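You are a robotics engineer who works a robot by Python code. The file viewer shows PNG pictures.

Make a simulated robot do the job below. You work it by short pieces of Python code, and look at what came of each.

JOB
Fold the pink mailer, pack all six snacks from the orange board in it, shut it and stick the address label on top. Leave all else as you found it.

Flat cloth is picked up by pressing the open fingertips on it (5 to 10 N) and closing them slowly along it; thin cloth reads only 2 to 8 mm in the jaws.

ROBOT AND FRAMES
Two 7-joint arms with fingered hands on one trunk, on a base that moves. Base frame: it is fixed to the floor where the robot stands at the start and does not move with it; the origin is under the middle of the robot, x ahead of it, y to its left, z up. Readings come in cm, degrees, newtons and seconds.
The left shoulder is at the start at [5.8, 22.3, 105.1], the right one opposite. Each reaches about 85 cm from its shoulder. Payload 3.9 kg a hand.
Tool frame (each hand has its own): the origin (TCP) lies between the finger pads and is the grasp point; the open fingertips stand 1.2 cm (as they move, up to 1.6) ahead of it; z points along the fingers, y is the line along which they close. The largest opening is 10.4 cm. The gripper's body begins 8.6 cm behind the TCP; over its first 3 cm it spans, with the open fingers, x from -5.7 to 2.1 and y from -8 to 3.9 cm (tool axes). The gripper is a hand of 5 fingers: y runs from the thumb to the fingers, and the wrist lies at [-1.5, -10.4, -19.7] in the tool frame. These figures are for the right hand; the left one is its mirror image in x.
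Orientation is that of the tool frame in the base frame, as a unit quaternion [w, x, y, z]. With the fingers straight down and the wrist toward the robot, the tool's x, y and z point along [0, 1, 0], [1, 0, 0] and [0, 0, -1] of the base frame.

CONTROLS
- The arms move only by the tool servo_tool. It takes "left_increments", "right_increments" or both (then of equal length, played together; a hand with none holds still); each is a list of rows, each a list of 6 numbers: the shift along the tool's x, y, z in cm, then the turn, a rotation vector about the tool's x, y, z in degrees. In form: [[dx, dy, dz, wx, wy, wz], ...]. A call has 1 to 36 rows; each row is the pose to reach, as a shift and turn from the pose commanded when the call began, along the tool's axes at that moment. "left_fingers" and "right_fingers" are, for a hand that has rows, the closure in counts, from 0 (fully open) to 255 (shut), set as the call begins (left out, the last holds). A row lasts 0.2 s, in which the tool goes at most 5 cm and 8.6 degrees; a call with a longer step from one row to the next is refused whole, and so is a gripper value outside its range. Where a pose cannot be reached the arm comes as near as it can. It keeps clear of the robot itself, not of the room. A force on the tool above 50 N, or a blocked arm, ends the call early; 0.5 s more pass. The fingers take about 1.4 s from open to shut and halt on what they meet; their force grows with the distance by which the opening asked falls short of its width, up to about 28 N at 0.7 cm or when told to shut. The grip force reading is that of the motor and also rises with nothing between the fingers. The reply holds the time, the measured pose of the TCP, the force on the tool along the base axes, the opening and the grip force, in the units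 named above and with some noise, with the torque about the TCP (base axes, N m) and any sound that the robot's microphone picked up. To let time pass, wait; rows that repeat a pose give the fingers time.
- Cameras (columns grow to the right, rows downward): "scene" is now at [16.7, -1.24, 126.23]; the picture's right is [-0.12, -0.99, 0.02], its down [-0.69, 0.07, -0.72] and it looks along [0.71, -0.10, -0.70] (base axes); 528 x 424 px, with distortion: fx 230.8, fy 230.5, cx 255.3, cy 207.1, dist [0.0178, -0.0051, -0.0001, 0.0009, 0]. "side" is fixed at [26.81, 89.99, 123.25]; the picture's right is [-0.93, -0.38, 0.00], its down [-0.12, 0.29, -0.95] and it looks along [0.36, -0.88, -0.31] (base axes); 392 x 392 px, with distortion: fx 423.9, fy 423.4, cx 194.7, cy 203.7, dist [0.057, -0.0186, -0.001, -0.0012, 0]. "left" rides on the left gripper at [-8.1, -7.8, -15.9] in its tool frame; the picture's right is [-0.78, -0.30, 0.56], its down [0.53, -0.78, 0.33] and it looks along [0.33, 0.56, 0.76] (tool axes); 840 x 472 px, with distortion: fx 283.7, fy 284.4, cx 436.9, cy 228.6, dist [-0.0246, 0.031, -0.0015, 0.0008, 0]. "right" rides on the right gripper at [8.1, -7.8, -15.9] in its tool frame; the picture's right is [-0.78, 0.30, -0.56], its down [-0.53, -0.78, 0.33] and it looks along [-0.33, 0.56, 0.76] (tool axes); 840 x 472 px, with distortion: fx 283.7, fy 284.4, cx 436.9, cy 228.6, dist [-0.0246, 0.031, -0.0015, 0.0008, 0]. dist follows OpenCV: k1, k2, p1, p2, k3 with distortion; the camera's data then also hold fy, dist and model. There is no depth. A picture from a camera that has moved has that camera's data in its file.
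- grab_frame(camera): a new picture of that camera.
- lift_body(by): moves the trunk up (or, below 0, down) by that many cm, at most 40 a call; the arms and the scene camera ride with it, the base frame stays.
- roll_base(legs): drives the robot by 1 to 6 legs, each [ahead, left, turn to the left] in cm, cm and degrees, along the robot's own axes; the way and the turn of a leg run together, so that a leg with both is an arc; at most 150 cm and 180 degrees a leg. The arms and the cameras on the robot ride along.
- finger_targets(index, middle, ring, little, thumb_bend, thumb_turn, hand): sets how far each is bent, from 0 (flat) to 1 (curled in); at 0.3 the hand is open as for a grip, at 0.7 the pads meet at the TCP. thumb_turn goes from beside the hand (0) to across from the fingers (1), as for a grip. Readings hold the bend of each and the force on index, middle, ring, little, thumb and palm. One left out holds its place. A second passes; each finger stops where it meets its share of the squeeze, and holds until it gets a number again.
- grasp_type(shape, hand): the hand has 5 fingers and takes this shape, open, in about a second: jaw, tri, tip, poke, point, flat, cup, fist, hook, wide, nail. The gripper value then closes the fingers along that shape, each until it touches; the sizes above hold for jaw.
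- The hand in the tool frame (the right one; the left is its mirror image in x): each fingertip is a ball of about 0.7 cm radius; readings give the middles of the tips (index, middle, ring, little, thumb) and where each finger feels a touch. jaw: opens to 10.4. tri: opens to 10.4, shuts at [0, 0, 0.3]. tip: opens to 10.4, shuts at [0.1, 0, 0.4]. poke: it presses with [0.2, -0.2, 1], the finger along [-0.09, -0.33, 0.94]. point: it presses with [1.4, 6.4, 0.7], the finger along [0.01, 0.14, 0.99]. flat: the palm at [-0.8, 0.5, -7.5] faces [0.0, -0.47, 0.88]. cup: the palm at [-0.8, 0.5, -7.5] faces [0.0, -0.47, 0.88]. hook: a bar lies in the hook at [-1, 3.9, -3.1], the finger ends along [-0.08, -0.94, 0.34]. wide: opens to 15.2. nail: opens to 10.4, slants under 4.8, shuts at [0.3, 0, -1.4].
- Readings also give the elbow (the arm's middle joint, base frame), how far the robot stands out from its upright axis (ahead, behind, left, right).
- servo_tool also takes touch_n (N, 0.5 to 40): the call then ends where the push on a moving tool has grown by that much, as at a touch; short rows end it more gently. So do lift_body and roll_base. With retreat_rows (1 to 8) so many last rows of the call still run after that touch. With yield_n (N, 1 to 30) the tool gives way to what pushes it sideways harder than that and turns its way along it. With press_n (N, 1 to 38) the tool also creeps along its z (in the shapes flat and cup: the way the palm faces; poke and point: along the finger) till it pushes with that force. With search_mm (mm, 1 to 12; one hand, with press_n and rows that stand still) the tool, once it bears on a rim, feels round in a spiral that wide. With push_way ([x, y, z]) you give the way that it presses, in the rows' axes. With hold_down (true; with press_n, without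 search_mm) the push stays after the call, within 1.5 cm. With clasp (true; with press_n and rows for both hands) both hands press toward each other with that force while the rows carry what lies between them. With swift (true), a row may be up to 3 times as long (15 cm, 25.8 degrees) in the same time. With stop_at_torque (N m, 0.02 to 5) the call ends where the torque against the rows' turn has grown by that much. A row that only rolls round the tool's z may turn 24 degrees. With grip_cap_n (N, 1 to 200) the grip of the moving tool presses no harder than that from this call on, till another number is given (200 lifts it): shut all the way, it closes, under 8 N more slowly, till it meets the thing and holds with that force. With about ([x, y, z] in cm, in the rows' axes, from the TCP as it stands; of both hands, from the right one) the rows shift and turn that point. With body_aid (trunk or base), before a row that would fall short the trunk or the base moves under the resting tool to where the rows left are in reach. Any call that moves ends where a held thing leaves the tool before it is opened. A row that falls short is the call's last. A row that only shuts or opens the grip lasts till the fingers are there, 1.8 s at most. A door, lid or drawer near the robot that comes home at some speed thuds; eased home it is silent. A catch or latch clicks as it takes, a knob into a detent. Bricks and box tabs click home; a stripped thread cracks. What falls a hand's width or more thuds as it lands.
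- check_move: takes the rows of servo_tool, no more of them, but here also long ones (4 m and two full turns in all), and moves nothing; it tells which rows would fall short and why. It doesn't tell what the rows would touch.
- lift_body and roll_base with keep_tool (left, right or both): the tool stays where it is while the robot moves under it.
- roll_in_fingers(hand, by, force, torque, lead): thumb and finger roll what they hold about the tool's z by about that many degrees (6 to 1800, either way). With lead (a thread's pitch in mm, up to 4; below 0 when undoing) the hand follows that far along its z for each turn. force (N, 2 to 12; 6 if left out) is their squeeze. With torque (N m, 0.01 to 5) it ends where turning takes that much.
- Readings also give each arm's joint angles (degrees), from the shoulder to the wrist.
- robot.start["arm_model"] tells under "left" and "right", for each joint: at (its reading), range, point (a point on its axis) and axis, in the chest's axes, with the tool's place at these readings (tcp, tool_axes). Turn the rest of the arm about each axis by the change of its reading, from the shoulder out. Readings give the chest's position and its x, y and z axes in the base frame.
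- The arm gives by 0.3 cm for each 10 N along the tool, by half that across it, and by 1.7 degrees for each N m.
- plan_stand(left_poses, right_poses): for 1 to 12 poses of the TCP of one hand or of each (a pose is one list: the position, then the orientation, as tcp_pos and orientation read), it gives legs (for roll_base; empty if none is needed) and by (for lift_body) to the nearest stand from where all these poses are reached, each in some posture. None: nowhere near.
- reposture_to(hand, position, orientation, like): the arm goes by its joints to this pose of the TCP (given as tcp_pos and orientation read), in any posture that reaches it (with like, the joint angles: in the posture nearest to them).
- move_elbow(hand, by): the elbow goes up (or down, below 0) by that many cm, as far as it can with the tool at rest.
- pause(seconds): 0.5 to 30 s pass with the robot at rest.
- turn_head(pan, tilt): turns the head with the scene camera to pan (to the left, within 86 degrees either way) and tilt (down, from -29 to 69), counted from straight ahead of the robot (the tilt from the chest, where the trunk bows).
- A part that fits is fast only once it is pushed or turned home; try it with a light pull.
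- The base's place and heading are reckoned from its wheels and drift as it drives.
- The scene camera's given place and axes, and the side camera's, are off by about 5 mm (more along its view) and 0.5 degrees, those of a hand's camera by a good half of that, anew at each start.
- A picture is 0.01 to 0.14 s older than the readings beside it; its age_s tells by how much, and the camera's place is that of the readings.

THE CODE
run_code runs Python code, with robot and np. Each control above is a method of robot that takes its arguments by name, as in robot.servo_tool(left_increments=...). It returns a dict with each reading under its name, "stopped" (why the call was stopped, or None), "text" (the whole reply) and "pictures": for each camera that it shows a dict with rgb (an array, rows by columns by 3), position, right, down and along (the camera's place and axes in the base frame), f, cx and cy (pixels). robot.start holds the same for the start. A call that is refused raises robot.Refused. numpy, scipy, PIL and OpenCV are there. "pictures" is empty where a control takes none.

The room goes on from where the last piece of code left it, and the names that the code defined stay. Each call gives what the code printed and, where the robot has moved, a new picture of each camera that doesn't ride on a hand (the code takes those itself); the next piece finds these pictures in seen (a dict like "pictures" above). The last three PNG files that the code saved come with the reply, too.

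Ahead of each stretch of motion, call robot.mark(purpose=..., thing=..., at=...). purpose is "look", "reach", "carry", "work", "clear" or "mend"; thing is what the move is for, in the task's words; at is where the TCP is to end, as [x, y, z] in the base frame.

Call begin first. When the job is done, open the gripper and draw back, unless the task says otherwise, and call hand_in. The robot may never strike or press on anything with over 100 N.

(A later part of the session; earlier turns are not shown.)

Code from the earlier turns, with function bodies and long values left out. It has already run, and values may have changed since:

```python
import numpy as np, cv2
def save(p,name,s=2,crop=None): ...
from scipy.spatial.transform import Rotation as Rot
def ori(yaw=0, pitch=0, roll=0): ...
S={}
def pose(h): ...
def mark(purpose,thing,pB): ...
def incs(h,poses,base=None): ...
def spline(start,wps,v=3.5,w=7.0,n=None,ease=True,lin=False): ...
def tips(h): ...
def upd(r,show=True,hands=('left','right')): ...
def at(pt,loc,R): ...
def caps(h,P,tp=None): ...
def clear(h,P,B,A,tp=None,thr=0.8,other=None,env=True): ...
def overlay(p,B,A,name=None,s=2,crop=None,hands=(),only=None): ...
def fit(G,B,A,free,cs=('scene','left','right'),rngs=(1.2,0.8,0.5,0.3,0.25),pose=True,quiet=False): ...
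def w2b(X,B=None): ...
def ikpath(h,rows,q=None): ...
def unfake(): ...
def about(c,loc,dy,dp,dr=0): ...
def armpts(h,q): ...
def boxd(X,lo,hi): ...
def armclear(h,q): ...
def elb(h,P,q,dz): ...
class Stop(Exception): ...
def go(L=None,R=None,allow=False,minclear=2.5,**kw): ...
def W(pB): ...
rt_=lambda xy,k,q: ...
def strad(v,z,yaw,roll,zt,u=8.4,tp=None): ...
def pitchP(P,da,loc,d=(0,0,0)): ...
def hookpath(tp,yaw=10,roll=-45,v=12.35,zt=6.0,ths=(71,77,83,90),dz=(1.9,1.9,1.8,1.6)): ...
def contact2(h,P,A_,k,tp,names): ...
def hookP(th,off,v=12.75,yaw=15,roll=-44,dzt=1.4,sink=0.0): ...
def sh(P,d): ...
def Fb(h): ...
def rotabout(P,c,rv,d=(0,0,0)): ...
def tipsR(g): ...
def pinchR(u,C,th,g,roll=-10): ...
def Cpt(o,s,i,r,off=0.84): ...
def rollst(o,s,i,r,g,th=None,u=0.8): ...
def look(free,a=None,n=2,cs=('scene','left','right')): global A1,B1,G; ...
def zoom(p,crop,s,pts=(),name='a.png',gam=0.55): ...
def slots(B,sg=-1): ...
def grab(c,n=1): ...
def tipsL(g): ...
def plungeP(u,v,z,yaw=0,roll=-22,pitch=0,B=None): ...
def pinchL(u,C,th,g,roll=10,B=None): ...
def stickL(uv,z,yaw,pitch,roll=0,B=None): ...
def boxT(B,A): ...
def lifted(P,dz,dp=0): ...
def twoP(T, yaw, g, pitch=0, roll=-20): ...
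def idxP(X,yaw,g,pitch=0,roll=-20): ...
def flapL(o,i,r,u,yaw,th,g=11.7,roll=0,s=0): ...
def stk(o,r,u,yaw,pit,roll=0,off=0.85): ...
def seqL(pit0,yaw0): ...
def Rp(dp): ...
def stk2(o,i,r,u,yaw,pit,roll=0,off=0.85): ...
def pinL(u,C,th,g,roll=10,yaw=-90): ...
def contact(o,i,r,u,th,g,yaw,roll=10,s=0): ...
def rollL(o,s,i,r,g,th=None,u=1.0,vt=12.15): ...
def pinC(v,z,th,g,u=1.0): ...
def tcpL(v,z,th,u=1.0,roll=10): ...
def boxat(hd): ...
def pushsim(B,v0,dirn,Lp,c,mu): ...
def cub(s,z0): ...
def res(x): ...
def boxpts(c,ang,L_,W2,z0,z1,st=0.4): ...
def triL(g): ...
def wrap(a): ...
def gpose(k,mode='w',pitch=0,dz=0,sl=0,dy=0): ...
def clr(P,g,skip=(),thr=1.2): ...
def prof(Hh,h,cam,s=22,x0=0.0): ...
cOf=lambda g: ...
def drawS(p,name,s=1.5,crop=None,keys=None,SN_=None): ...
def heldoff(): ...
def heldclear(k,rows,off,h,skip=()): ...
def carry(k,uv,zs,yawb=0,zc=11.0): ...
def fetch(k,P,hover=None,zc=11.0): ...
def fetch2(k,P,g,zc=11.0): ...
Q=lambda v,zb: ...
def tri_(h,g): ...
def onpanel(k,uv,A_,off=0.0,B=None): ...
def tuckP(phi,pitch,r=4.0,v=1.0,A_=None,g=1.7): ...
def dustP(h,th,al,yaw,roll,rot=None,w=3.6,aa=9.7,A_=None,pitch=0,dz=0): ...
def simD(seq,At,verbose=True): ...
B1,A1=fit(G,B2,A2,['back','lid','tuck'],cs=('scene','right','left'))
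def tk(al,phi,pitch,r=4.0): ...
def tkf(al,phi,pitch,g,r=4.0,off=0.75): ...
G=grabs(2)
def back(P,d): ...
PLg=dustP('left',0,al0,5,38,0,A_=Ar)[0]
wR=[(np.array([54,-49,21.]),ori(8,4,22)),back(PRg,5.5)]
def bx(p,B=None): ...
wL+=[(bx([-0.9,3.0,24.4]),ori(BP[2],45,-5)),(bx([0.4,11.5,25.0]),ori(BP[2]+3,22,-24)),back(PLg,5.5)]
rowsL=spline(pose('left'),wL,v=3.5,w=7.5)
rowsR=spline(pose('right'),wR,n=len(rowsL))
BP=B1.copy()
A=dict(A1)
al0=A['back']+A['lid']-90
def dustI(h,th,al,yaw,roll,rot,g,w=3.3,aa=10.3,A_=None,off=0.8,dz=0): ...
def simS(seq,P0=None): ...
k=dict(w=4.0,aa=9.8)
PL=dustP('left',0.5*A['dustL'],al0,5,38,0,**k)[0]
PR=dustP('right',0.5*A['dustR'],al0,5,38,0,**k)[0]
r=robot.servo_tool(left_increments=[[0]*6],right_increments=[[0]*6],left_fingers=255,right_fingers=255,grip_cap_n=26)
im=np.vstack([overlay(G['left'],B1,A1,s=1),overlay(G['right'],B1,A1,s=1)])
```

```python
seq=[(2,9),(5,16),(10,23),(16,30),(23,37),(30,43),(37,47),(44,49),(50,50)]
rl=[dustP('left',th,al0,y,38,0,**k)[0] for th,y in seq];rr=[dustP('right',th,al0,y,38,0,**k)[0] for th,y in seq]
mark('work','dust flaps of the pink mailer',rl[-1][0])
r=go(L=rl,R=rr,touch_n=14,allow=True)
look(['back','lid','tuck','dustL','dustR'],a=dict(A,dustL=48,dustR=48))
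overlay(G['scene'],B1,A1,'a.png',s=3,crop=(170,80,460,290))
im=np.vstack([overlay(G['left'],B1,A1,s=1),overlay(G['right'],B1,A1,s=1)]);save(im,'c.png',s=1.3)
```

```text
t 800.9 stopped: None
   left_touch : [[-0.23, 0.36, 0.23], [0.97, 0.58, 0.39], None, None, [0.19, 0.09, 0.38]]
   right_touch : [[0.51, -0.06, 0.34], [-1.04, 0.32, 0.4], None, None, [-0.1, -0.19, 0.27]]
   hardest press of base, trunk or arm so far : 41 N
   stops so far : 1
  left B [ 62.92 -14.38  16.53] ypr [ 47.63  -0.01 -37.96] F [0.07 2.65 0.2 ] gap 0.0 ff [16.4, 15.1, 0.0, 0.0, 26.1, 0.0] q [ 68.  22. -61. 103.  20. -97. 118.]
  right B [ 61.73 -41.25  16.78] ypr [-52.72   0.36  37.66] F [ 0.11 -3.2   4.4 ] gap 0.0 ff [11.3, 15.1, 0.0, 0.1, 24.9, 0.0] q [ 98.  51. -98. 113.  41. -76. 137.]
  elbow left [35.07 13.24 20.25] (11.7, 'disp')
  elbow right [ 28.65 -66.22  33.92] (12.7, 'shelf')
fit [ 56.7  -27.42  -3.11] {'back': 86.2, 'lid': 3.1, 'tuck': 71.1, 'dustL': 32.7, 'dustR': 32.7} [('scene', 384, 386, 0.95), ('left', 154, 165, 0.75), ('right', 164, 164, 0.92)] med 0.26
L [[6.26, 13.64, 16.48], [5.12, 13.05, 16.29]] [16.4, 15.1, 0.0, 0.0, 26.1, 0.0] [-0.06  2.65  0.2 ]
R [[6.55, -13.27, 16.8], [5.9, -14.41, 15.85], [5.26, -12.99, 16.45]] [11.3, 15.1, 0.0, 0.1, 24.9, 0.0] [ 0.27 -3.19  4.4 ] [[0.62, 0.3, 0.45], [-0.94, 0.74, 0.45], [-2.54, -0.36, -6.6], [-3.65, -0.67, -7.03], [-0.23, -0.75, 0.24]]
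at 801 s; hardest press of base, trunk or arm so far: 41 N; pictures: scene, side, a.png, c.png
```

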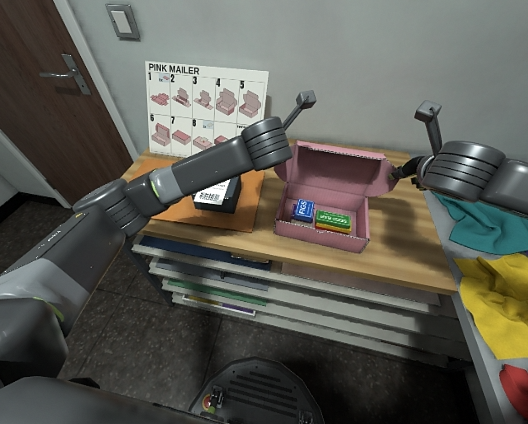

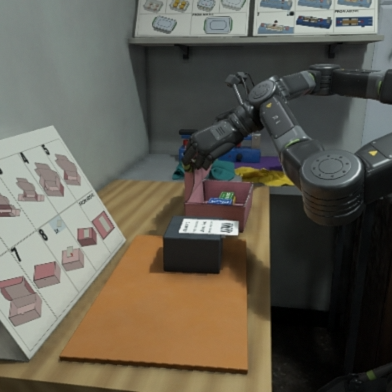

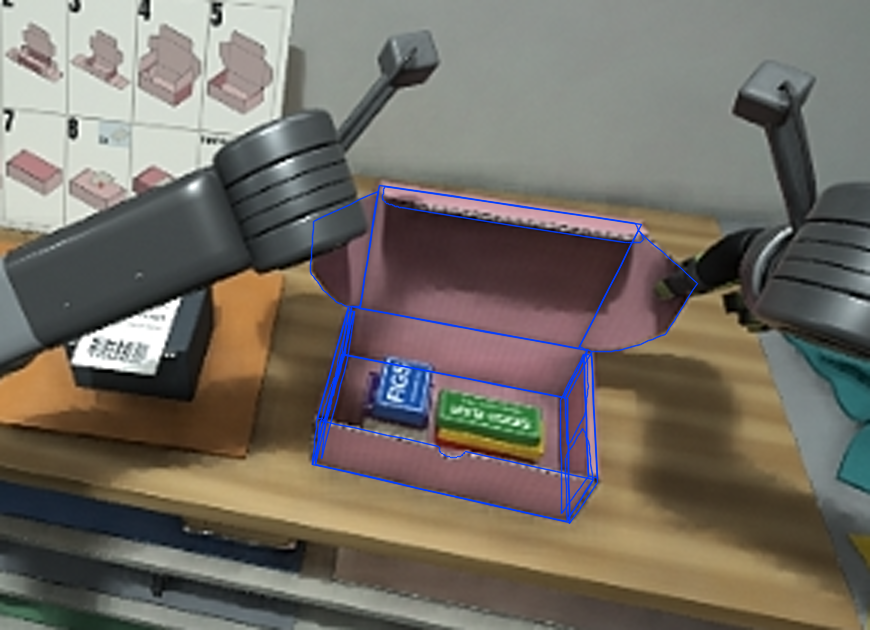

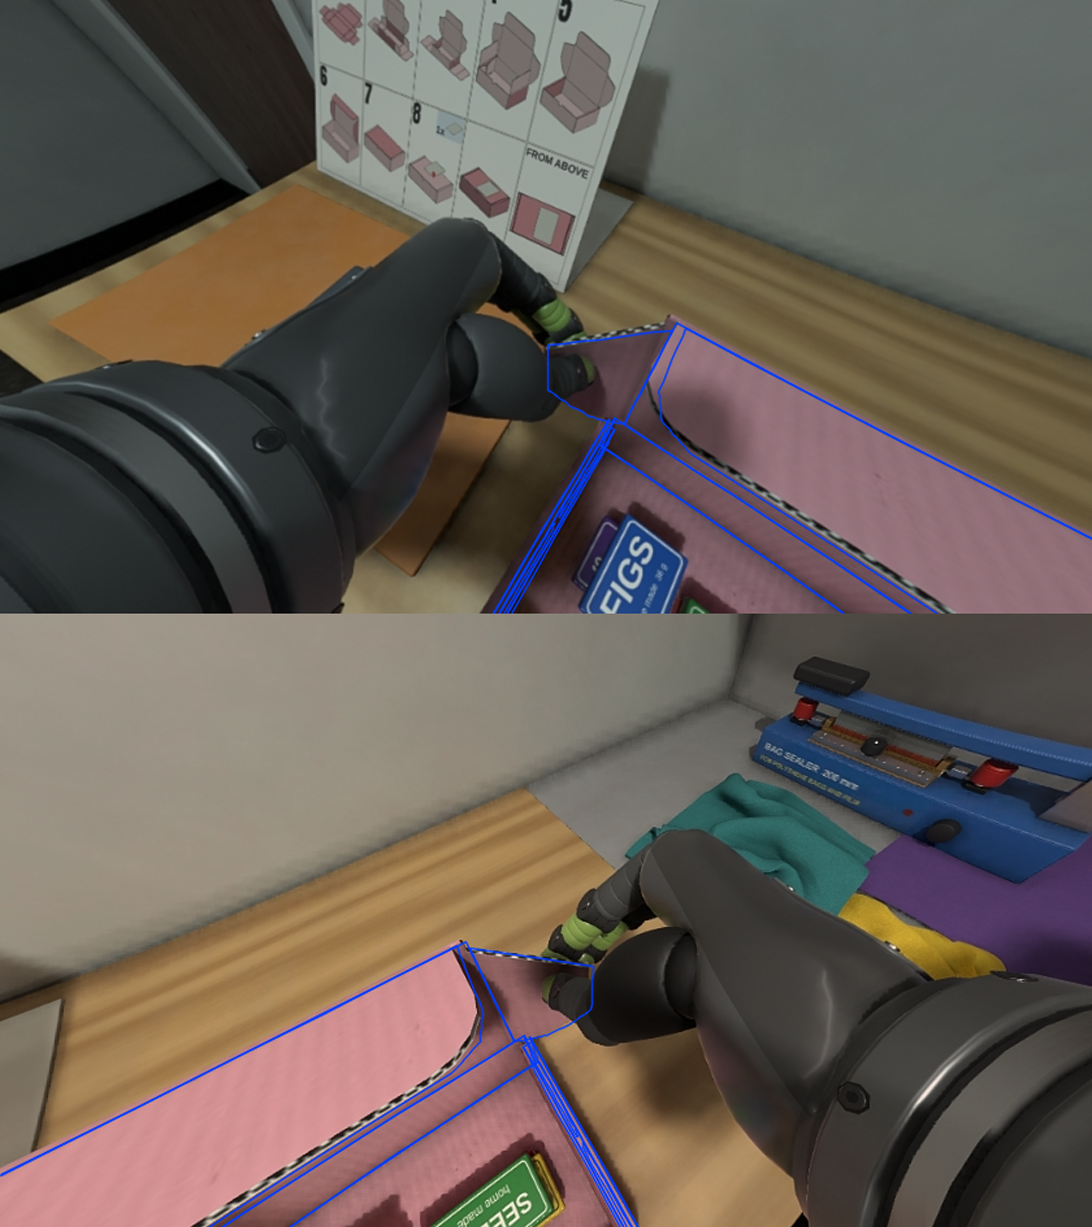

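```python
print(rl[-1][0],pose('left')[0],rr[-1][0],pose('right')[0])
BP=B1.copy();A=dict(A1);al0=A['back']+A['lid']-90
def inpanel(k,X,B=None,A_=None):
    T=boxT(BP if B is None else B,A if A_ is None else A_)[k];return (np.array(X)-T[:3,3])@T[:3,:3]
print(inpanel('dustL',tips('left')[[0,1,4]])-[13.618,10.201,-0.125]);print(inpanel('dustR',tips('right')[[0,1,4]])-[13.618,-10.201,-0.125])
print(S['left_fingertips'],S['right_fingertips'],S['left_moment'],S['right_moment'])
r=robot.grab_frame(camera='scene');print(r['left_tcp_pos'] if 'left_tcp_pos' in r else r.keys())
```

```text
[ 62.86 -14.82  16.64] [ 62.92 -14.38  16.53] [ 61.55 -40.8   16.64] [ 61.73 -41.25  16.78]
[[ 9.94  3.68 -0.5 ]
 [ 9.03  4.49 -0.39]
 [ 9.74  3.8   0.78]]
[[10.27 -3.22 -0.54]
 [ 9.31 -4.53 -0.61]
 [ 9.89 -3.68  0.69]]
[[-0.29, 0.7, 0.29], [0.9, 0.84, 0.5], [2.51, -0.34, -6.47], [3.74, -0.61, -7.08], [0.23, -0.48, 0.12]] [[0.62, 0.3, 0.45], [-0.94, 0.74, 0.45], [-2.54, -0.36, -6.6], [-3.65, -0.67, -7.03], [-0.23, -0.75, 0.24]] [0.03, 0.0, 0.01] [-0.02, -0.05, 0.01]
dict_keys(['stopped', 'text', 'taken', 'pictures'])
at 801 s; hardest press of base, trunk or arm so far: 41 N; pictures: none, as the robot has not moved
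```

```python
def flapshift(h,th,w,aa=9.75,al=None):
    sg=1 if h=='left' else -1;key='dustL' if sg>0 else 'dustR'
    a=dict(A);a[key]=th
    if al is not None: a['lid']=al+90-a['back']
    return onpanel(key,(13.618+aa,sg*(10.201+w)),a)-onpanel(key,(13.618+aa,sg*(10.201+w)),A)
ths=[37,45,54,63,70,73]
p0,R0=pose('left');rl=[(p0+flapshift('left',t,3.9),R0) for t in ths]
p0,R0=pose('right');rr=[(p0+flapshift('right',t,3.8),R0) for t in ths]
mark('work','dust flaps of the pink mailer',rl[-1][0])
r=go(L=rl,R=rr,touch_n=14,grip_cap_n=14,allow=True)
print(rl[-1][0]-pose('left')[0],rr[-1][0]-pose('right')[0])
look(['back','lid','tuck','dustL','dustR'],a=dict(A,dustL=70,dustR=70))
overlay(G['scene'],B1,A1,'a.png',s=3,crop=(170,80,460,290))
im=np.vstack([overlay(G['left'],B1,A1,s=1),overlay(G['right'],B1,A1,s=1)]);save(im,'c.png',s=1.3)
print(inpanel('dustL',tips('left')[[0,1,4]],B1,A1)-[13.618,10.201,-0.125]);print(inpanel('dustR',tips('right')[[0,1,4]],B1,A1)-[13.618,-10.201,-0.125])
```

```text
t 802.8 stopped: None
   left_touch : [[-1.11, 0.63, 0.63], [0.57, 0.18, 0.89], None, None, [-0.26, -0.08, 0.2]]
   right_touch : [[1.05, 0.33, 0.61], [-0.61, -0.21, 0.81], None, None, [0.2, -0.4, 0.16]]
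   hardest press of base, trunk or arm so far : 41 N
   stops so far : 1
  left B [ 61.21 -16.04  16.53] ypr [ 48.07   0.25 -38.05] F [ 0.8   6.89 -1.4 ] gap 0.0 ff [12.3, 8.4, 0.1, 0.0, 13.7, 0.0] q [  68.   19.  -62.  105.   19. -101.  121.]
  right B [ 60.17 -39.31  16.71] ypr [-53.29   0.27  37.61] F [-0.6  -6.42  1.5 ] gap 0.0 ff [12.7, 5.7, 0.0, 0.0, 12.3, 0.0] q [ 98.  49. -97. 116.  40. -80. 140.]
  elbow left [35.23 11.84 19.73] (11.0, 'disp')
  elbow right [ 29.45 -65.73  34.  ] (13.4, 'shelf')
[-0.09 -0.33  0.02] [0.02 0.18 0.09]
fit [ 56.55 -27.41  -2.66] {'back': 85.8, 'lid': 0.8, 'tuck': 72.5, 'dustL': 76.9, 'dustR': 72.4} [('scene', 358, 359, 0.96), ('left', 230, 235, 0.89), ('right', 214, 221, 0.86)] med 0.3
L [[5.66, 11.64, 16.81], [4.19, 10.89, 16.53]] [12.3, 8.4, 0.1, 0.0, 13.7, 0.0] [ 0.43  6.92 -1.4 ]
R [[5.45, -11.62, 16.95], [3.8, -12.33, 16.01], [3.95, -10.74, 16.66]] [12.7, 5.7, 0.0, 0.0, 12.3, 0.0] [-0.25 -6.44  1.5 ] [[0.98, 0.74, 0.45], [-0.96, 0.24, 0.15], [-2.54, -0.36, -6.6], [-3.65, -0.67, -7.03], [0.33, -0.89, 0.31]]
[[10.15  2.86 -0.69]
 [ 9.    4.46 -1.04]
 [ 9.79  4.1   0.37]]
[[10.28 -3.12 -0.38]
 [ 9.24 -4.84 -0.57]
 [ 9.9  -4.25  0.91]]
at 803 s; hardest press of base, trunk or arm so far: 41 N; pictures: scene, side, a.png, c.png
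```

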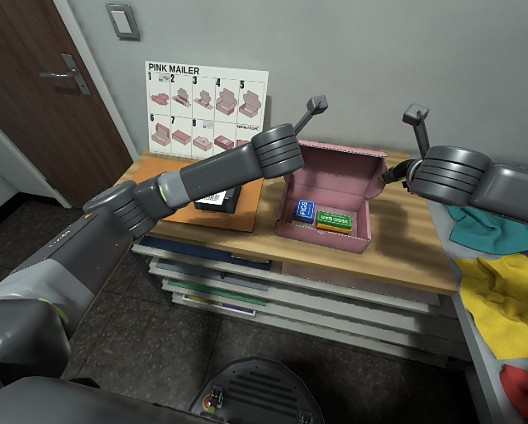

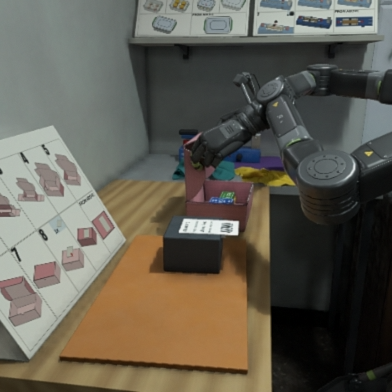

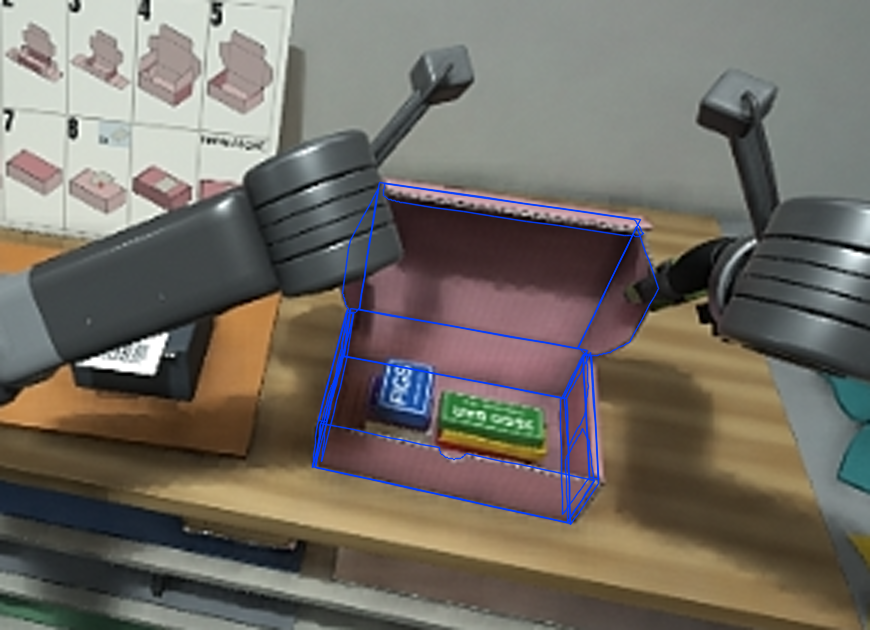

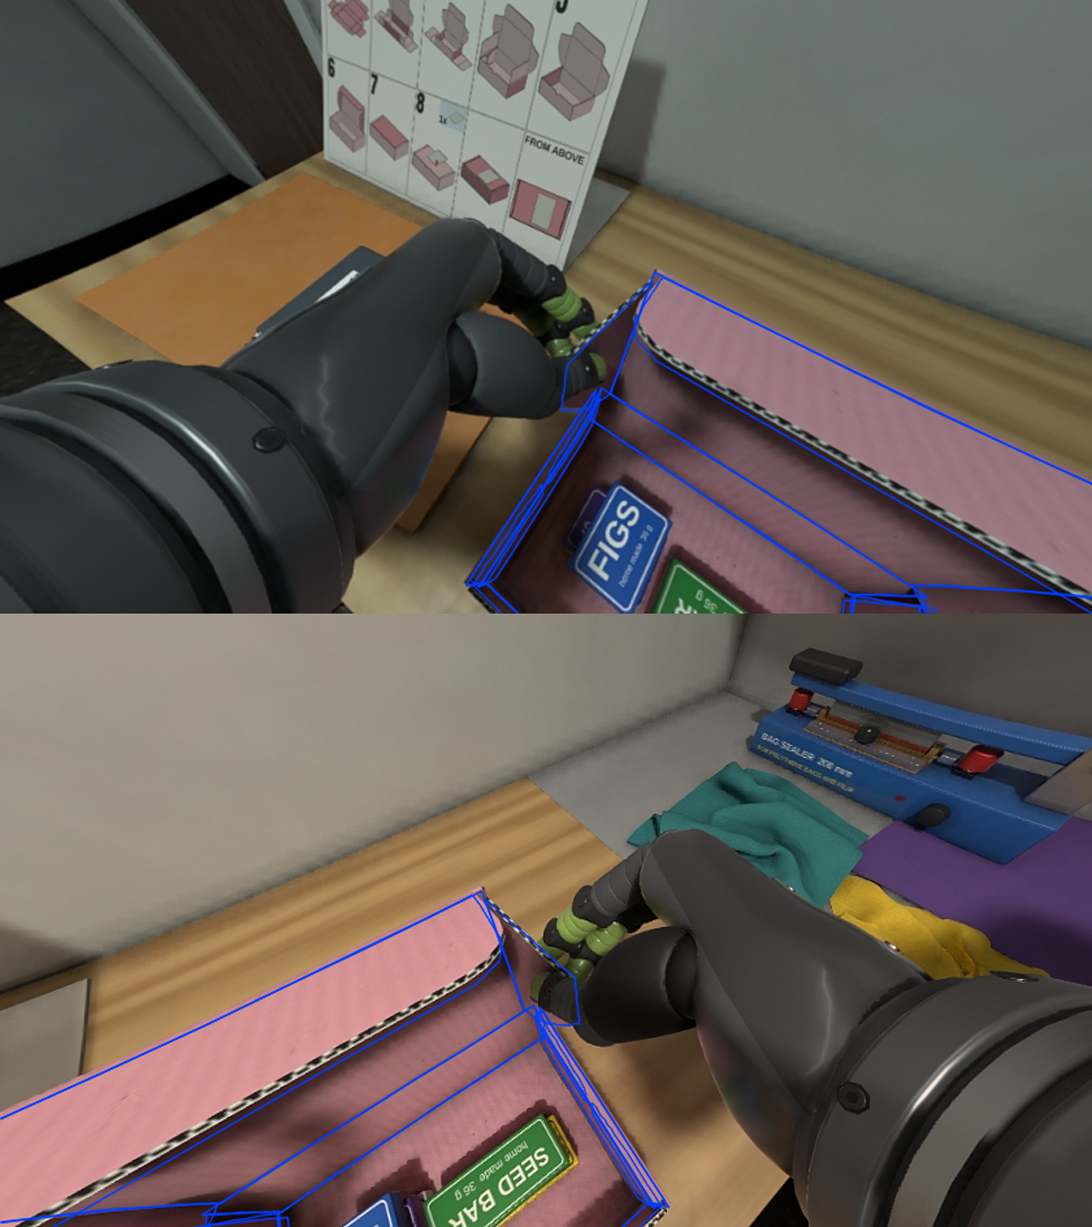

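```python
BP=B1.copy();A=dict(A1);al0=A['back']+A['lid']-90;print(al0)
W0={'left':2.95,'right':3.1};A0={'left':10.15,'right':10.28}
def wroll(h,th,yaw): return W0[h]-0.62*np.radians((th-74)-(yaw-50))
seq=[(76,49.5,2.8),(80,47,4.2),(85,42,4.9),(90,36,4.9),(94,30,4.9),(97,24,4.9),(98,20,4.9)]
rows={h:[dustI(h,th,al0,y,38,0,g,w=wroll(h,th,y),aa=A0[h],off=0.62)[0] for th,y,g in seq] for h in W0}
for h in W0:
    print(h,w2b(tips(h)[0]),w2b(dustI(h,74,al0,50,38,0,1.4,w=W0[h],aa=A0[h],off=0.55)[0][0]),w2b(pose(h)[0]));print(np.array(incs(h,rows[h])).round(2))
mark('work','dust flaps of the pink mailer',rows['left'][-1][0])
r=go(L=rows['left'],R=rows['right'],lf=169,rf=169,grip_cap_n=26,allow=True)
print([rows[h][-1][0]-pose(h)[0] for h in W0])
look(['back','lid','tuck','dustL','dustR'],a=dict(A,dustL=93,dustR=93))
overlay(G['scene'],B1,A1,'a.png',s=3,crop=(170,80,460,290))
im=np.vstack([overlay(G['left'],B1,A1,s=1),overlay(G['right'],B1,A1,s=1)]);save(im,'c.png',s=1.3)
print(inpanel('dustL',tips('left')[[0,1,4]],B1,A1)-[13.618,10.201,-0.125]);print(inpanel('dustR',tips('right')[[0,1,4]],B1,A1)-[13.618,-10.201,-0.125])
```

```text
-3.4000000000000057
left [ 5.66 11.64 16.81] [ 4.42 11.75 16.66] [ 4.13 11.57 16.53]
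[[-0.17 -0.4  -0.08  1.01  0.05  0.97]
 [-0.17 -1.22 -0.09  2.55  0.05  2.94]
 [-0.13 -1.65 -0.13  5.63  0.04  6.88]
 [-0.09 -1.65 -0.16  9.32  0.03 11.6 ]
 [-0.04 -1.57 -0.18 13.02  0.02 16.33]
 [ 0.01 -1.42 -0.22 16.71  0.01 21.06]
 [ 0.05 -1.28 -0.25 19.18 -0.   24.21]]
right [  5.45 -11.62  16.95] [  4.28 -11.79  16.8 ] [  4.17 -11.71  16.71]
[[  0.09  -0.6   -0.09   0.96   0.4   -0.89]
 [  0.1   -1.43  -0.1    2.5    0.4   -2.87]
 [  0.06  -1.86  -0.13   5.56   0.41  -6.82]
 [  0.02  -1.88  -0.16   9.24   0.42 -11.56]
 [ -0.02  -1.8   -0.18  12.92   0.43 -16.3 ]
 [ -0.06  -1.66  -0.21  16.59   0.44 -21.04]
 [ -0.11  -1.52  -0.24  19.04   0.44 -24.2 ]]
t 805.0 stopped: None
   left_touch : [[-1.23, 2.83, 1.17], None, None, None, None]
   right_touch : [[1.17, 2.58, 1.21], None, None, None, None]
   hardest press of base, trunk or arm so far : 41 N
   stops so far : 1
  left B [ 60.01 -17.42  16.91] ypr [ 16.59  -0.27 -38.22] F [-0.5   4.21  0.8 ] gap 3.59 ff [4.0, 0.1, 0.0, 0.0, 0.0, 0.0] q [ 67.  30. -57. 107.  39. -74.  94.]
  right B [ 59.13 -38.02  16.99] ypr [-22.4   -0.2   38.42] F [-0.88 -4.    0.3 ] gap 3.51 ff [3.8, 0.0, 0.0, 0.0, 0.1, 0.0] q [100.  60. -99. 114.  53. -48. 106.]
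  elbow left [33.16 17.62 20.21] (14.4, 'disp')
  elbow right [ 25.05 -69.43  33.82] (10.2, 'shelf')
[array([ 0.21,  0.55, -0.22]), array([-0.05, -0.2 , -0.16])]
fit [ 56.53 -27.59  -2.95] {'back': 85.3, 'lid': 1.8, 'tuck': 72.5, 'dustL': 87.2, 'dustR': 91.7} [('scene', 410, 411, 0.98), ('left', 316, 337, 0.87), ('right', 287, 299, 0.85)] med 0.24
L [[5.78, 10.37, 17.05], [0.6, 9.28, 16.77]] [4.0, 0.1, 0.0, 0.0, 0.0, 0.0] [-0.7   4.18  0.8 ]
R [[5.79, -10.27, 17.08], [5.28, -11.45, 16.17], [0.88, -9.28, 16.79]] [3.8, 0.0, 0.0, 0.0, 0.1, 0.0] [-0.7  -4.04  0.3 ] [[0.76, 2.5, 0.48], [-0.81, 2.41, 0.4], [-2.48, -0.6, -5.56], [-3.6, -0.8, -6.26], [0.03, -2.46, 0.29]]
[[10.42  2.46  0.07]
 [ 9.42  3.24 -1.13]
 [ 9.88  7.56  1.42]]
[[10.45 -2.44 -0.02]
 [ 9.52 -2.87 -1.21]
 [ 9.91 -7.36  0.83]]
at 805 s; hardest press of base, trunk or arm so far: 41 N; pictures: scene, side, a.png, c.png
```

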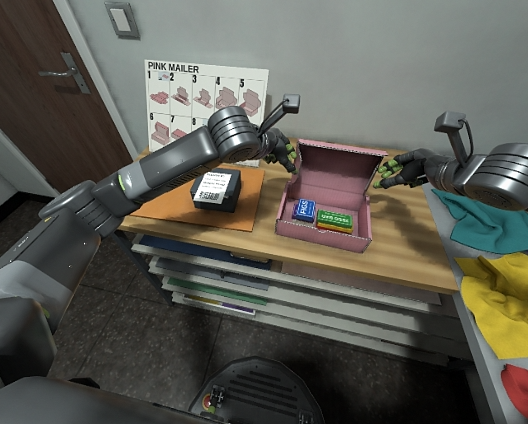

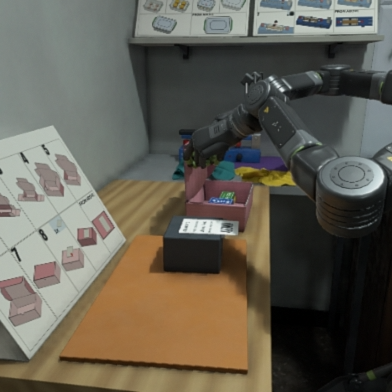

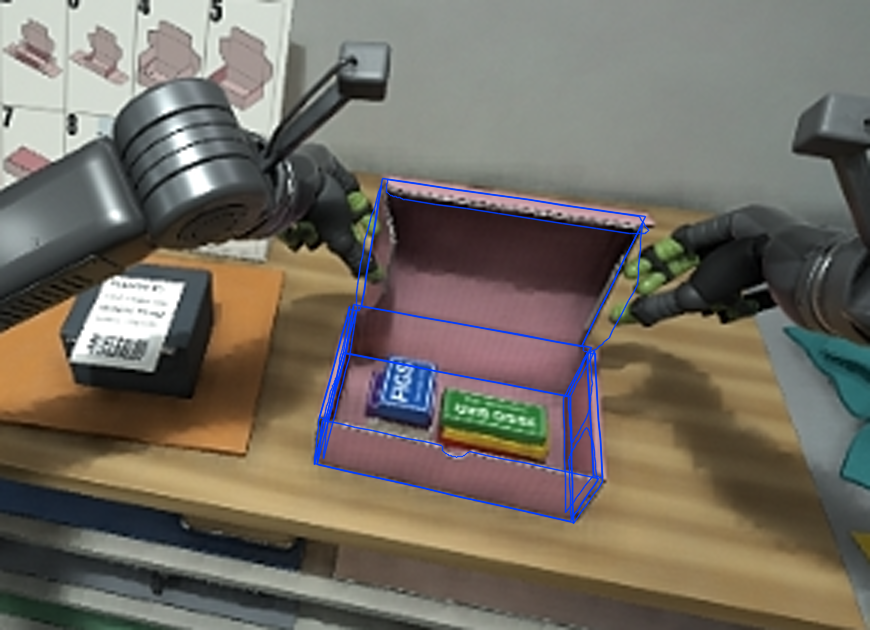

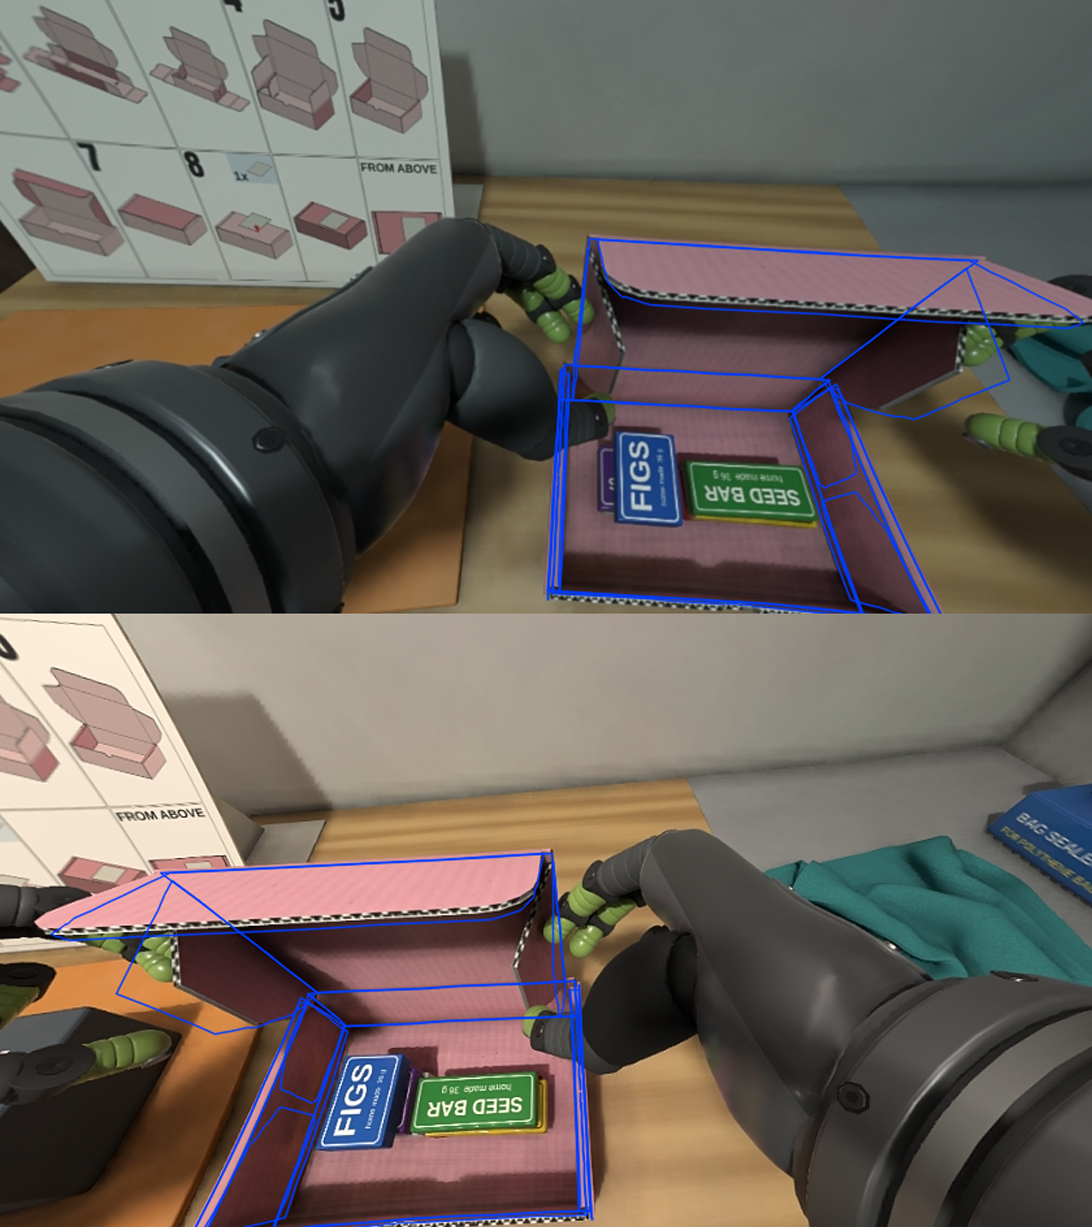

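```python
B1,A1=fit(G,B1,dict(A1,dustL=107,dustR=107),['back','lid','tuck','dustL','dustR'])
BP=B1.copy();A=dict(A1);al0=A['back']+A['lid']-90;print(al0)
IL=inpanel('dustL',tips('left')[0])-[13.618,10.201,-0.125];IR=inpanel('dustR',tips('right')[0])-[13.618,-10.201,-0.125];print(IL,IR)
I0={'left':IL,'right':IR}
def lidI(h,al,yaw,roll,rot,dz=0,bk=None,dth=0):
    sg=1 if h=='left' else -1;key='dustL' if sg>0 else 'dustR';a=dict(A);a[key]+=dth
    if bk is not None: a['back']=bk
    a['lid']=al+90-a['back']
    w=abs(I0[h][1])-0.62*np.radians(19.5-yaw)*0.8
    X=onpanel(key,(13.618+I0[h][0],sg*(10.201+w)),a,off=I0[h][2])+[0,0,dz]
    Rb=Rot.from_euler('z',BP[2],degrees=True).as_matrix();Rl=Rot.from_euler('y',-rot,degrees=True).as_matrix()
    return at(X,TI[h],Rb@Rl@ori(sg*yaw,0,-sg*roll)),a
TI={h:np.array(S[h+'_fingertips'][0]) for h in I0}
seq=[(al0+4,17,38,0,-0.1,86),(10,14,38,1,-0.2,88),(20,9,38,2,-0.2,89),(30,5,38,3,-0.2,89),(40,3,38,4,-0.15,89),(50,2,38,5,-0.1,89),(58,2,38,5,-0.1,89)]
simS([(lidI,s_,{},4.9) for s_ in seq])
im=np.vstack([overlay(G['left'],B1,A1,s=1),overlay(G['right'],B1,A1,s=1)]);save(im,'c.png',s=1.3)
```

```text
fit [ 56.53 -27.59  -2.97] {'back': 85.3, 'lid': 1.9, 'tuck': 72.4, 'dustL': 110.5, 'dustR': 111.1} [('scene', 414, 415, 0.98), ('left', 312, 330, 0.91), ('right', 289, 294, 0.92)] med 0.23
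-2.799999999999997
[10.43  2.23 -0.9 ] [10.46 -2.24 -0.81]
(1.2000000000000028, 17, 38, 0, -0.1, 86) [ 2.2 10.5 16.6] [[66, 31, -57, 107, 40, -73, 92], 0.0, (14.4, 'disp'), [100, 61, -100, 114, 55, -46, 102], 0.0, (10.0, 'shelf')]
      {'dustL:index2': 0.0}
(10, 14, 38, 1, -0.2, 88) [ 0.4 10.6 16. ] [[64, 34, -58, 111, 41, -71, 90], 0.0, (14.7, 'disp'), [98, 64, -100, 117, 54, -43, 100], 0.0, (9.7, 'shelf')]
      {'dustL:index2': 0.02}
(20, 9, 38, 2, -0.2, 89) [-1.3 10.9 15.1] [[62, 37, -58, 114, 43, -66, 86], 0.0, (14.8, 'disp'), [97, 67, -101, 119, 56, -38, 94], 0.0, (9.3, 'shelf')]
      {'dustL:index2': 0.05, 'lid:index2': 1.24}
(30, 5, 38, 3, -0.2, 89) [-2.7 11.1 13.9] [[60, 39, -58, 115, 44, -62, 82], 0.0, (14.6, 'disp'), [96, 69, -101, 120, 56, -34, 89], 0.0, (9.2, 'shelf')]
      {'dustL:index2': 0.09, 'lid:index2': 1.02, 'dustL:index1': 1.27}
(40, 3, 38, 4, -0.15, 89) [-3.9 11.2 12.6] [[58, 41, -59, 117, 43, -59, 81], 0.0, (14.0, 'disp'), [93, 71, -102, 121, 53, -31, 88], 0.0, (9.4, 'shelf')]
      {'dustL:index2': 0.07, 'lid:index2': 0.86, 'dustL:index1': 1.27}
(50, 2, 38, 5, -0.1, 89) [-4.9 11.2 11. ] [[55, 43, -59, 119, 41, -57, 81], 0.0, (13.0, 'disp'), [90, 72, -102, 123, 48, -29, 90], 0.0, (9.7, 'shelf')]
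      {'dustL:index2': 0.04, 'lid:index2': 0.75}
(58, 2, 38, 5, -0.1, 89) [-5.5 11.2  9.6] [[53, 43, -60, 119, 38, -56, 82], 0.0, (12.1, 'disp'), [87, 73, -101, 123, 43, -29, 93], 0.0, (10.1, 'shelf')]
      {'dustL:index2': 0.04, 'lid:index2': 0.72, 'stripL:middle2': 1.28}
at 805 s; hardest press of base, trunk or arm so far: 41 N; pictures: c.png
```

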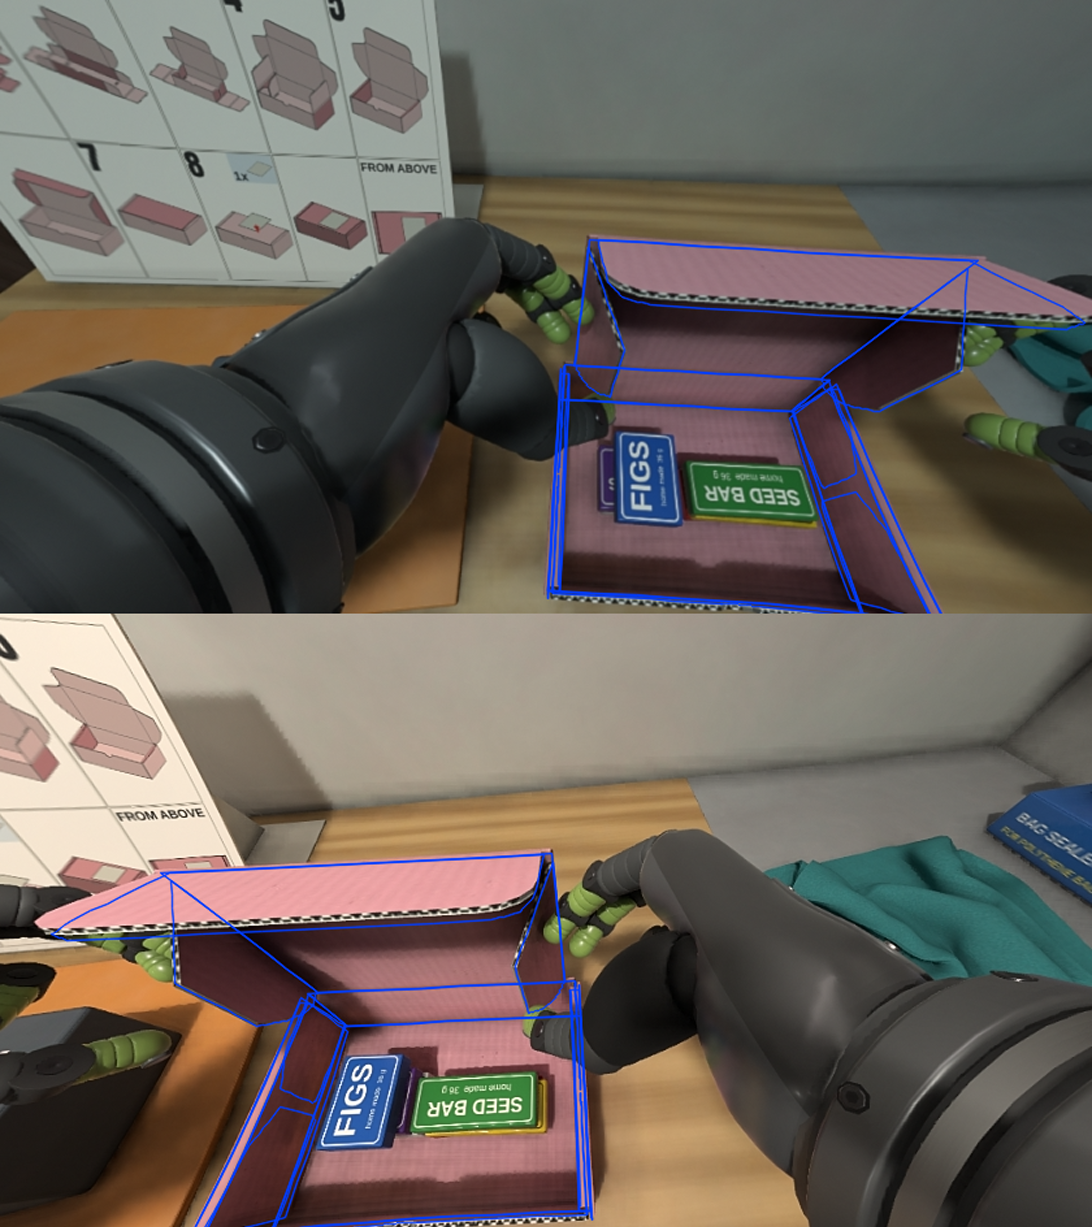

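```python
def lidI(h,al,th,yaw,roll,rot,dz=0,bk=None):
    sg=1 if h=='left' else -1;key='dustL' if sg>0 else 'dustR';a=dict(A,dustL=th,dustR=th)
    if bk is not None: a['back']=bk
    a['lid']=al+90-a['back']
    w=abs(I0[h][1])-0.65*np.radians((th-111)-(yaw-19.5));aa=I0[h][0]+0.65*np.radians(38-roll)
    off=-0.86+0.1*min(1,(38-roll)/15)
    X=onpanel(key,(13.618+aa,sg*(10.201+w)),a,off=off)+[0,0,dz]
    Rb=Rot.from_euler('z',BP[2],degrees=True).as_matrix();Rl=Rot.from_euler('y',-rot,degrees=True).as_matrix()
    return at(X,TI[h],Rb@Rl@ori(sg*yaw,0,-sg*roll)),a
seq=[(al0,107,18,32,0,0,85.3),(al0,101,16,25,0,-0.05,85.3),(al0+1,97,14,20,0,-0.1,85.5),(3,97,12,19,0,-0.2,86.5),(11,97,10,19,1,-0.25,88),(20,97,8,19,2,-0.25,89),(30,97,7,19,3,-0.25,89),(40,97,6,19,4,-0.2,89),(50,97,6,19,5,-0.15,89),(58,97,6,19,5,-0.1,89)]
simS([(lidI,s_,{},4.9) for s_ in seq])
```

```text
(-2.799999999999997, 107, 18, 32, 0, 0, 85.3) [ 3.  10.5 17.1] [[71, 28, -60, 104, 41, -79, 90], 0.0, (14.1, 'disp'), [103, 58, -100, 112, 58, -52, 99], 0.0, (10.4, 'shelf')]
      {'dustL:index2': -0.1}
(-2.799999999999997, 101, 16, 25, 0, -0.05, 85.3) [ 3.  10.8 17.2] [[75, 26, -62, 101, 44, -83, 85], 0.0, (14.3, 'disp'), [105, 55, -100, 110, 62, -58, 93], 0.0, (10.8, 'shelf')]
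      {'dustL:index2': -0.16, 'dustL:thumb2': 1.19}
(-1.7999999999999972, 97, 14, 20, 0, -0.1, 85.5) [ 2.8 11.  17.3] [[77, 25, -64, 99, 46, -85, 81], 0.0, (14.6, 'disp'), [106, 53, -101, 108, 64, -61, 88], 0.0, (11.1, 'shelf')]
      {'dustL:index2': -0.18, 'dustL:thumb2': 1.15, 'dustL:index1': 1.25}
(3, 97, 12, 19, 0, -0.2, 86.5) [ 1.8 11.1 17. ] [[77, 26, -64, 101, 47, -85, 80], 0.0, (14.9, 'disp'), [106, 54, -101, 110, 64, -61, 86], 0.0, (10.8, 'shelf')]
      {'dustL:index2': -0.16, 'dustL:index1': 1.01, 'lid:index1': 1.16, 'dustL:thumb2': 1.23, 'lid:index2': 1.28}
(11, 97, 10, 19, 1, -0.25, 88) [ 0.3 11.2 16.4] [[76, 28, -65, 106, 46, -84, 81], 0.0, (15.3, 'disp'), [105, 57, -101, 114, 62, -60, 86], 0.0, (10.2, 'shelf')]
      {'dustL:index2': -0.15, 'dustL:index1': 0.8, 'lid:index1': 0.93, 'lid:index2': 1.04, 'dustL:thumb2': 1.28}
(20, 97, 8, 19, 2, -0.25, 89) [-1.3 11.3 15.5] [[75, 31, -65, 110, 45, -83, 81], 0.0, (15.7, 'disp'), [104, 59, -101, 118, 59, -59, 87], 0.0, (9.8, 'shelf')]
      {'dustL:index2': -0.15, 'dustL:index1': 0.64, 'lid:index1': 0.77, 'lid:index2': 0.83, 'tuck:index1': 1.28, 'dustL:thumb2': 1.29}
(30, 97, 7, 19, 3, -0.25, 89) [-2.8 11.4 14.3] [[73, 32, -66, 114, 43, -82, 83], 0.0, (16.1, 'disp'), [102, 61, -101, 122, 55, -58, 89], 0.0, (9.6, 'shelf')]
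      {'dustL:index2': -0.15, 'dustL:index1': 0.63, 'lid:index2': 0.68, 'lid:index1': 0.74}
(40, 97, 6, 19, 4, -0.2, 89) [-4.1 11.4 13. ] [[71, 34, -68, 117, 40, -81, 84], 0.0, (16.3, 'disp'), [100, 63, -102, 125, 51, -57, 90], 0.0, (9.6, 'shelf')]
      {'dustL:index2': -0.15, 'lid:index2': 0.57, 'dustL:index1': 0.72, 'lid:index1': 0.79}
(50, 97, 6, 19, 5, -0.15, 89) [-5.1 11.4 11.4] [[69, 35, -69, 120, 37, -80, 86], 0.0, (16.0, 'disp'), [97, 64, -102, 127, 45, -57, 94], 0.0, (9.9, 'shelf')]
      {'dustL:index2': -0.14, 'lid:index2': 0.5, 'dustL:index1': 0.85, 'lid:index1': 0.89}
(58, 97, 6, 19, 5, -0.1, 89) [-5.7 11.4 10. ] [[67, 36, -70, 121, 35, -80, 87], 0.0, (15.6, 'disp'), [95, 64, -102, 128, 42, -57, 95], 0.0, (10.3, 'shelf')]
      {'dustL:index2': -0.13, 'lid:index2': 0.45, 'dustL:index1': 0.98, 'lid:index1': 0.99, 'tuck:thumb2': 1.16}
at 805 s; hardest press of base, trunk or arm so far: 41 N; pictures: none, as the robot has not moved
```

```python
sq=seq[:7]
rows={h:[lidI(h,*s_)[0] for s_ in sq] for h in I0}
rows={h:rows[h][:3]+spline(rows[h][2],rows[h][3:],v=1.3,ease=False) for h in I0}
mark('work','lid of the pink mailer',rows['left'][-1][0])
r=go(L=rows['left'],R=rows['right'],allow=True)
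print([rows[h][-1][0]-pose(h)[0] for h in I0])
look(['back','lid','tuck','dustL','dustR'],a=dict(A,dustL=97,dustR=97,back=88,lid=31))
overlay(G['scene'],B1,A1,'a.png',s=3,crop=(170,80,460,290))
im=np.vstack([overlay(G['left'],B1,A1,s=1),overlay(G['right'],B1,A1,s=1)]);save(im,'c.png',s=1.3)
print(inpanel('dustL',tips('left')[[0,1,4]],B1,A1)-[13.618,10.201,-0.125]);print(inpanel('dustR',tips('right')[[0,1,4]],B1,A1)-[13.618,-10.201,-0.125])
```

```text
t 808.3 stopped: None
   hardest press of base, trunk or arm so far : 41 N
   stops so far : 1
  left B [ 54.32 -16.22  14.38] ypr [  3.24   2.79 -19.29] F [-0.72  0.47  0.6 ] gap 3.42 ff [0.1, 0.0, 0.0, 0.0, 0.0, 0.0] q [ 71.  32. -64. 114.  42. -84.  82.]
  right B [ 53.27 -38.62  14.39] ypr [-8.53  3.21 19.21] F [ 0.24  1.07 -0.5 ] gap 3.43 ff [0.0, 0.0, 0.0, 0.1, 0.1, 0.0] q [ 104.   61. -104.  122.   55.  -57.   90.]
  elbow left [33.43 18.55 22.28] (15.6, 'disp')
  elbow right [ 24.46 -69.63  35.15] (9.2, 'shelf')
[array([-0.02,  0.13, -0.03]), array([ 0.01, -0.18,  0.04])]
fit [ 56.91 -27.58  -3.25] {'back': 92.6, 'lid': 25.1, 'tuck': 72.3, 'dustL': 95.5, 'dustR': 97.3} [('scene', 356, 358, 0.9), ('left', 231, 247, 0.79), ('right', 224, 247, 0.79)] med 0.37
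L [[-0.6, 10.54, 14.45], [-5.74, 10.71, 14.05]] [0.1, 0.0, 0.0, 0.0, 0.0, 0.0] [-0.74  0.43  0.6 ]
R [[-0.45, -10.54, 14.45], [-0.66, -12.12, 13.87], [-5.42, -10.83, 14.0]] [0.0, 0.0, 0.0, 0.1, 0.1, 0.0] [ 0.18  1.08 -0.5 ] [[0.89, 2.47, 0.39], [-0.81, 2.41, 0.4], [-2.48, -0.6, -5.56], [-3.6, -0.8, -6.26], [0.03, -2.46, 0.29]]
[[10.49  2.9  -0.5 ]
 [10.15  3.31 -2.27]
 [12.53  7.6  -1.12]]
[[10.42 -2.75 -0.57]
 [10.01 -2.99 -2.2 ]
 [12.33 -7.29 -1.45]]
at 808 s; hardest press of base, trunk or arm so far: 41 N; pictures: scene, side, a.png, c.png
```

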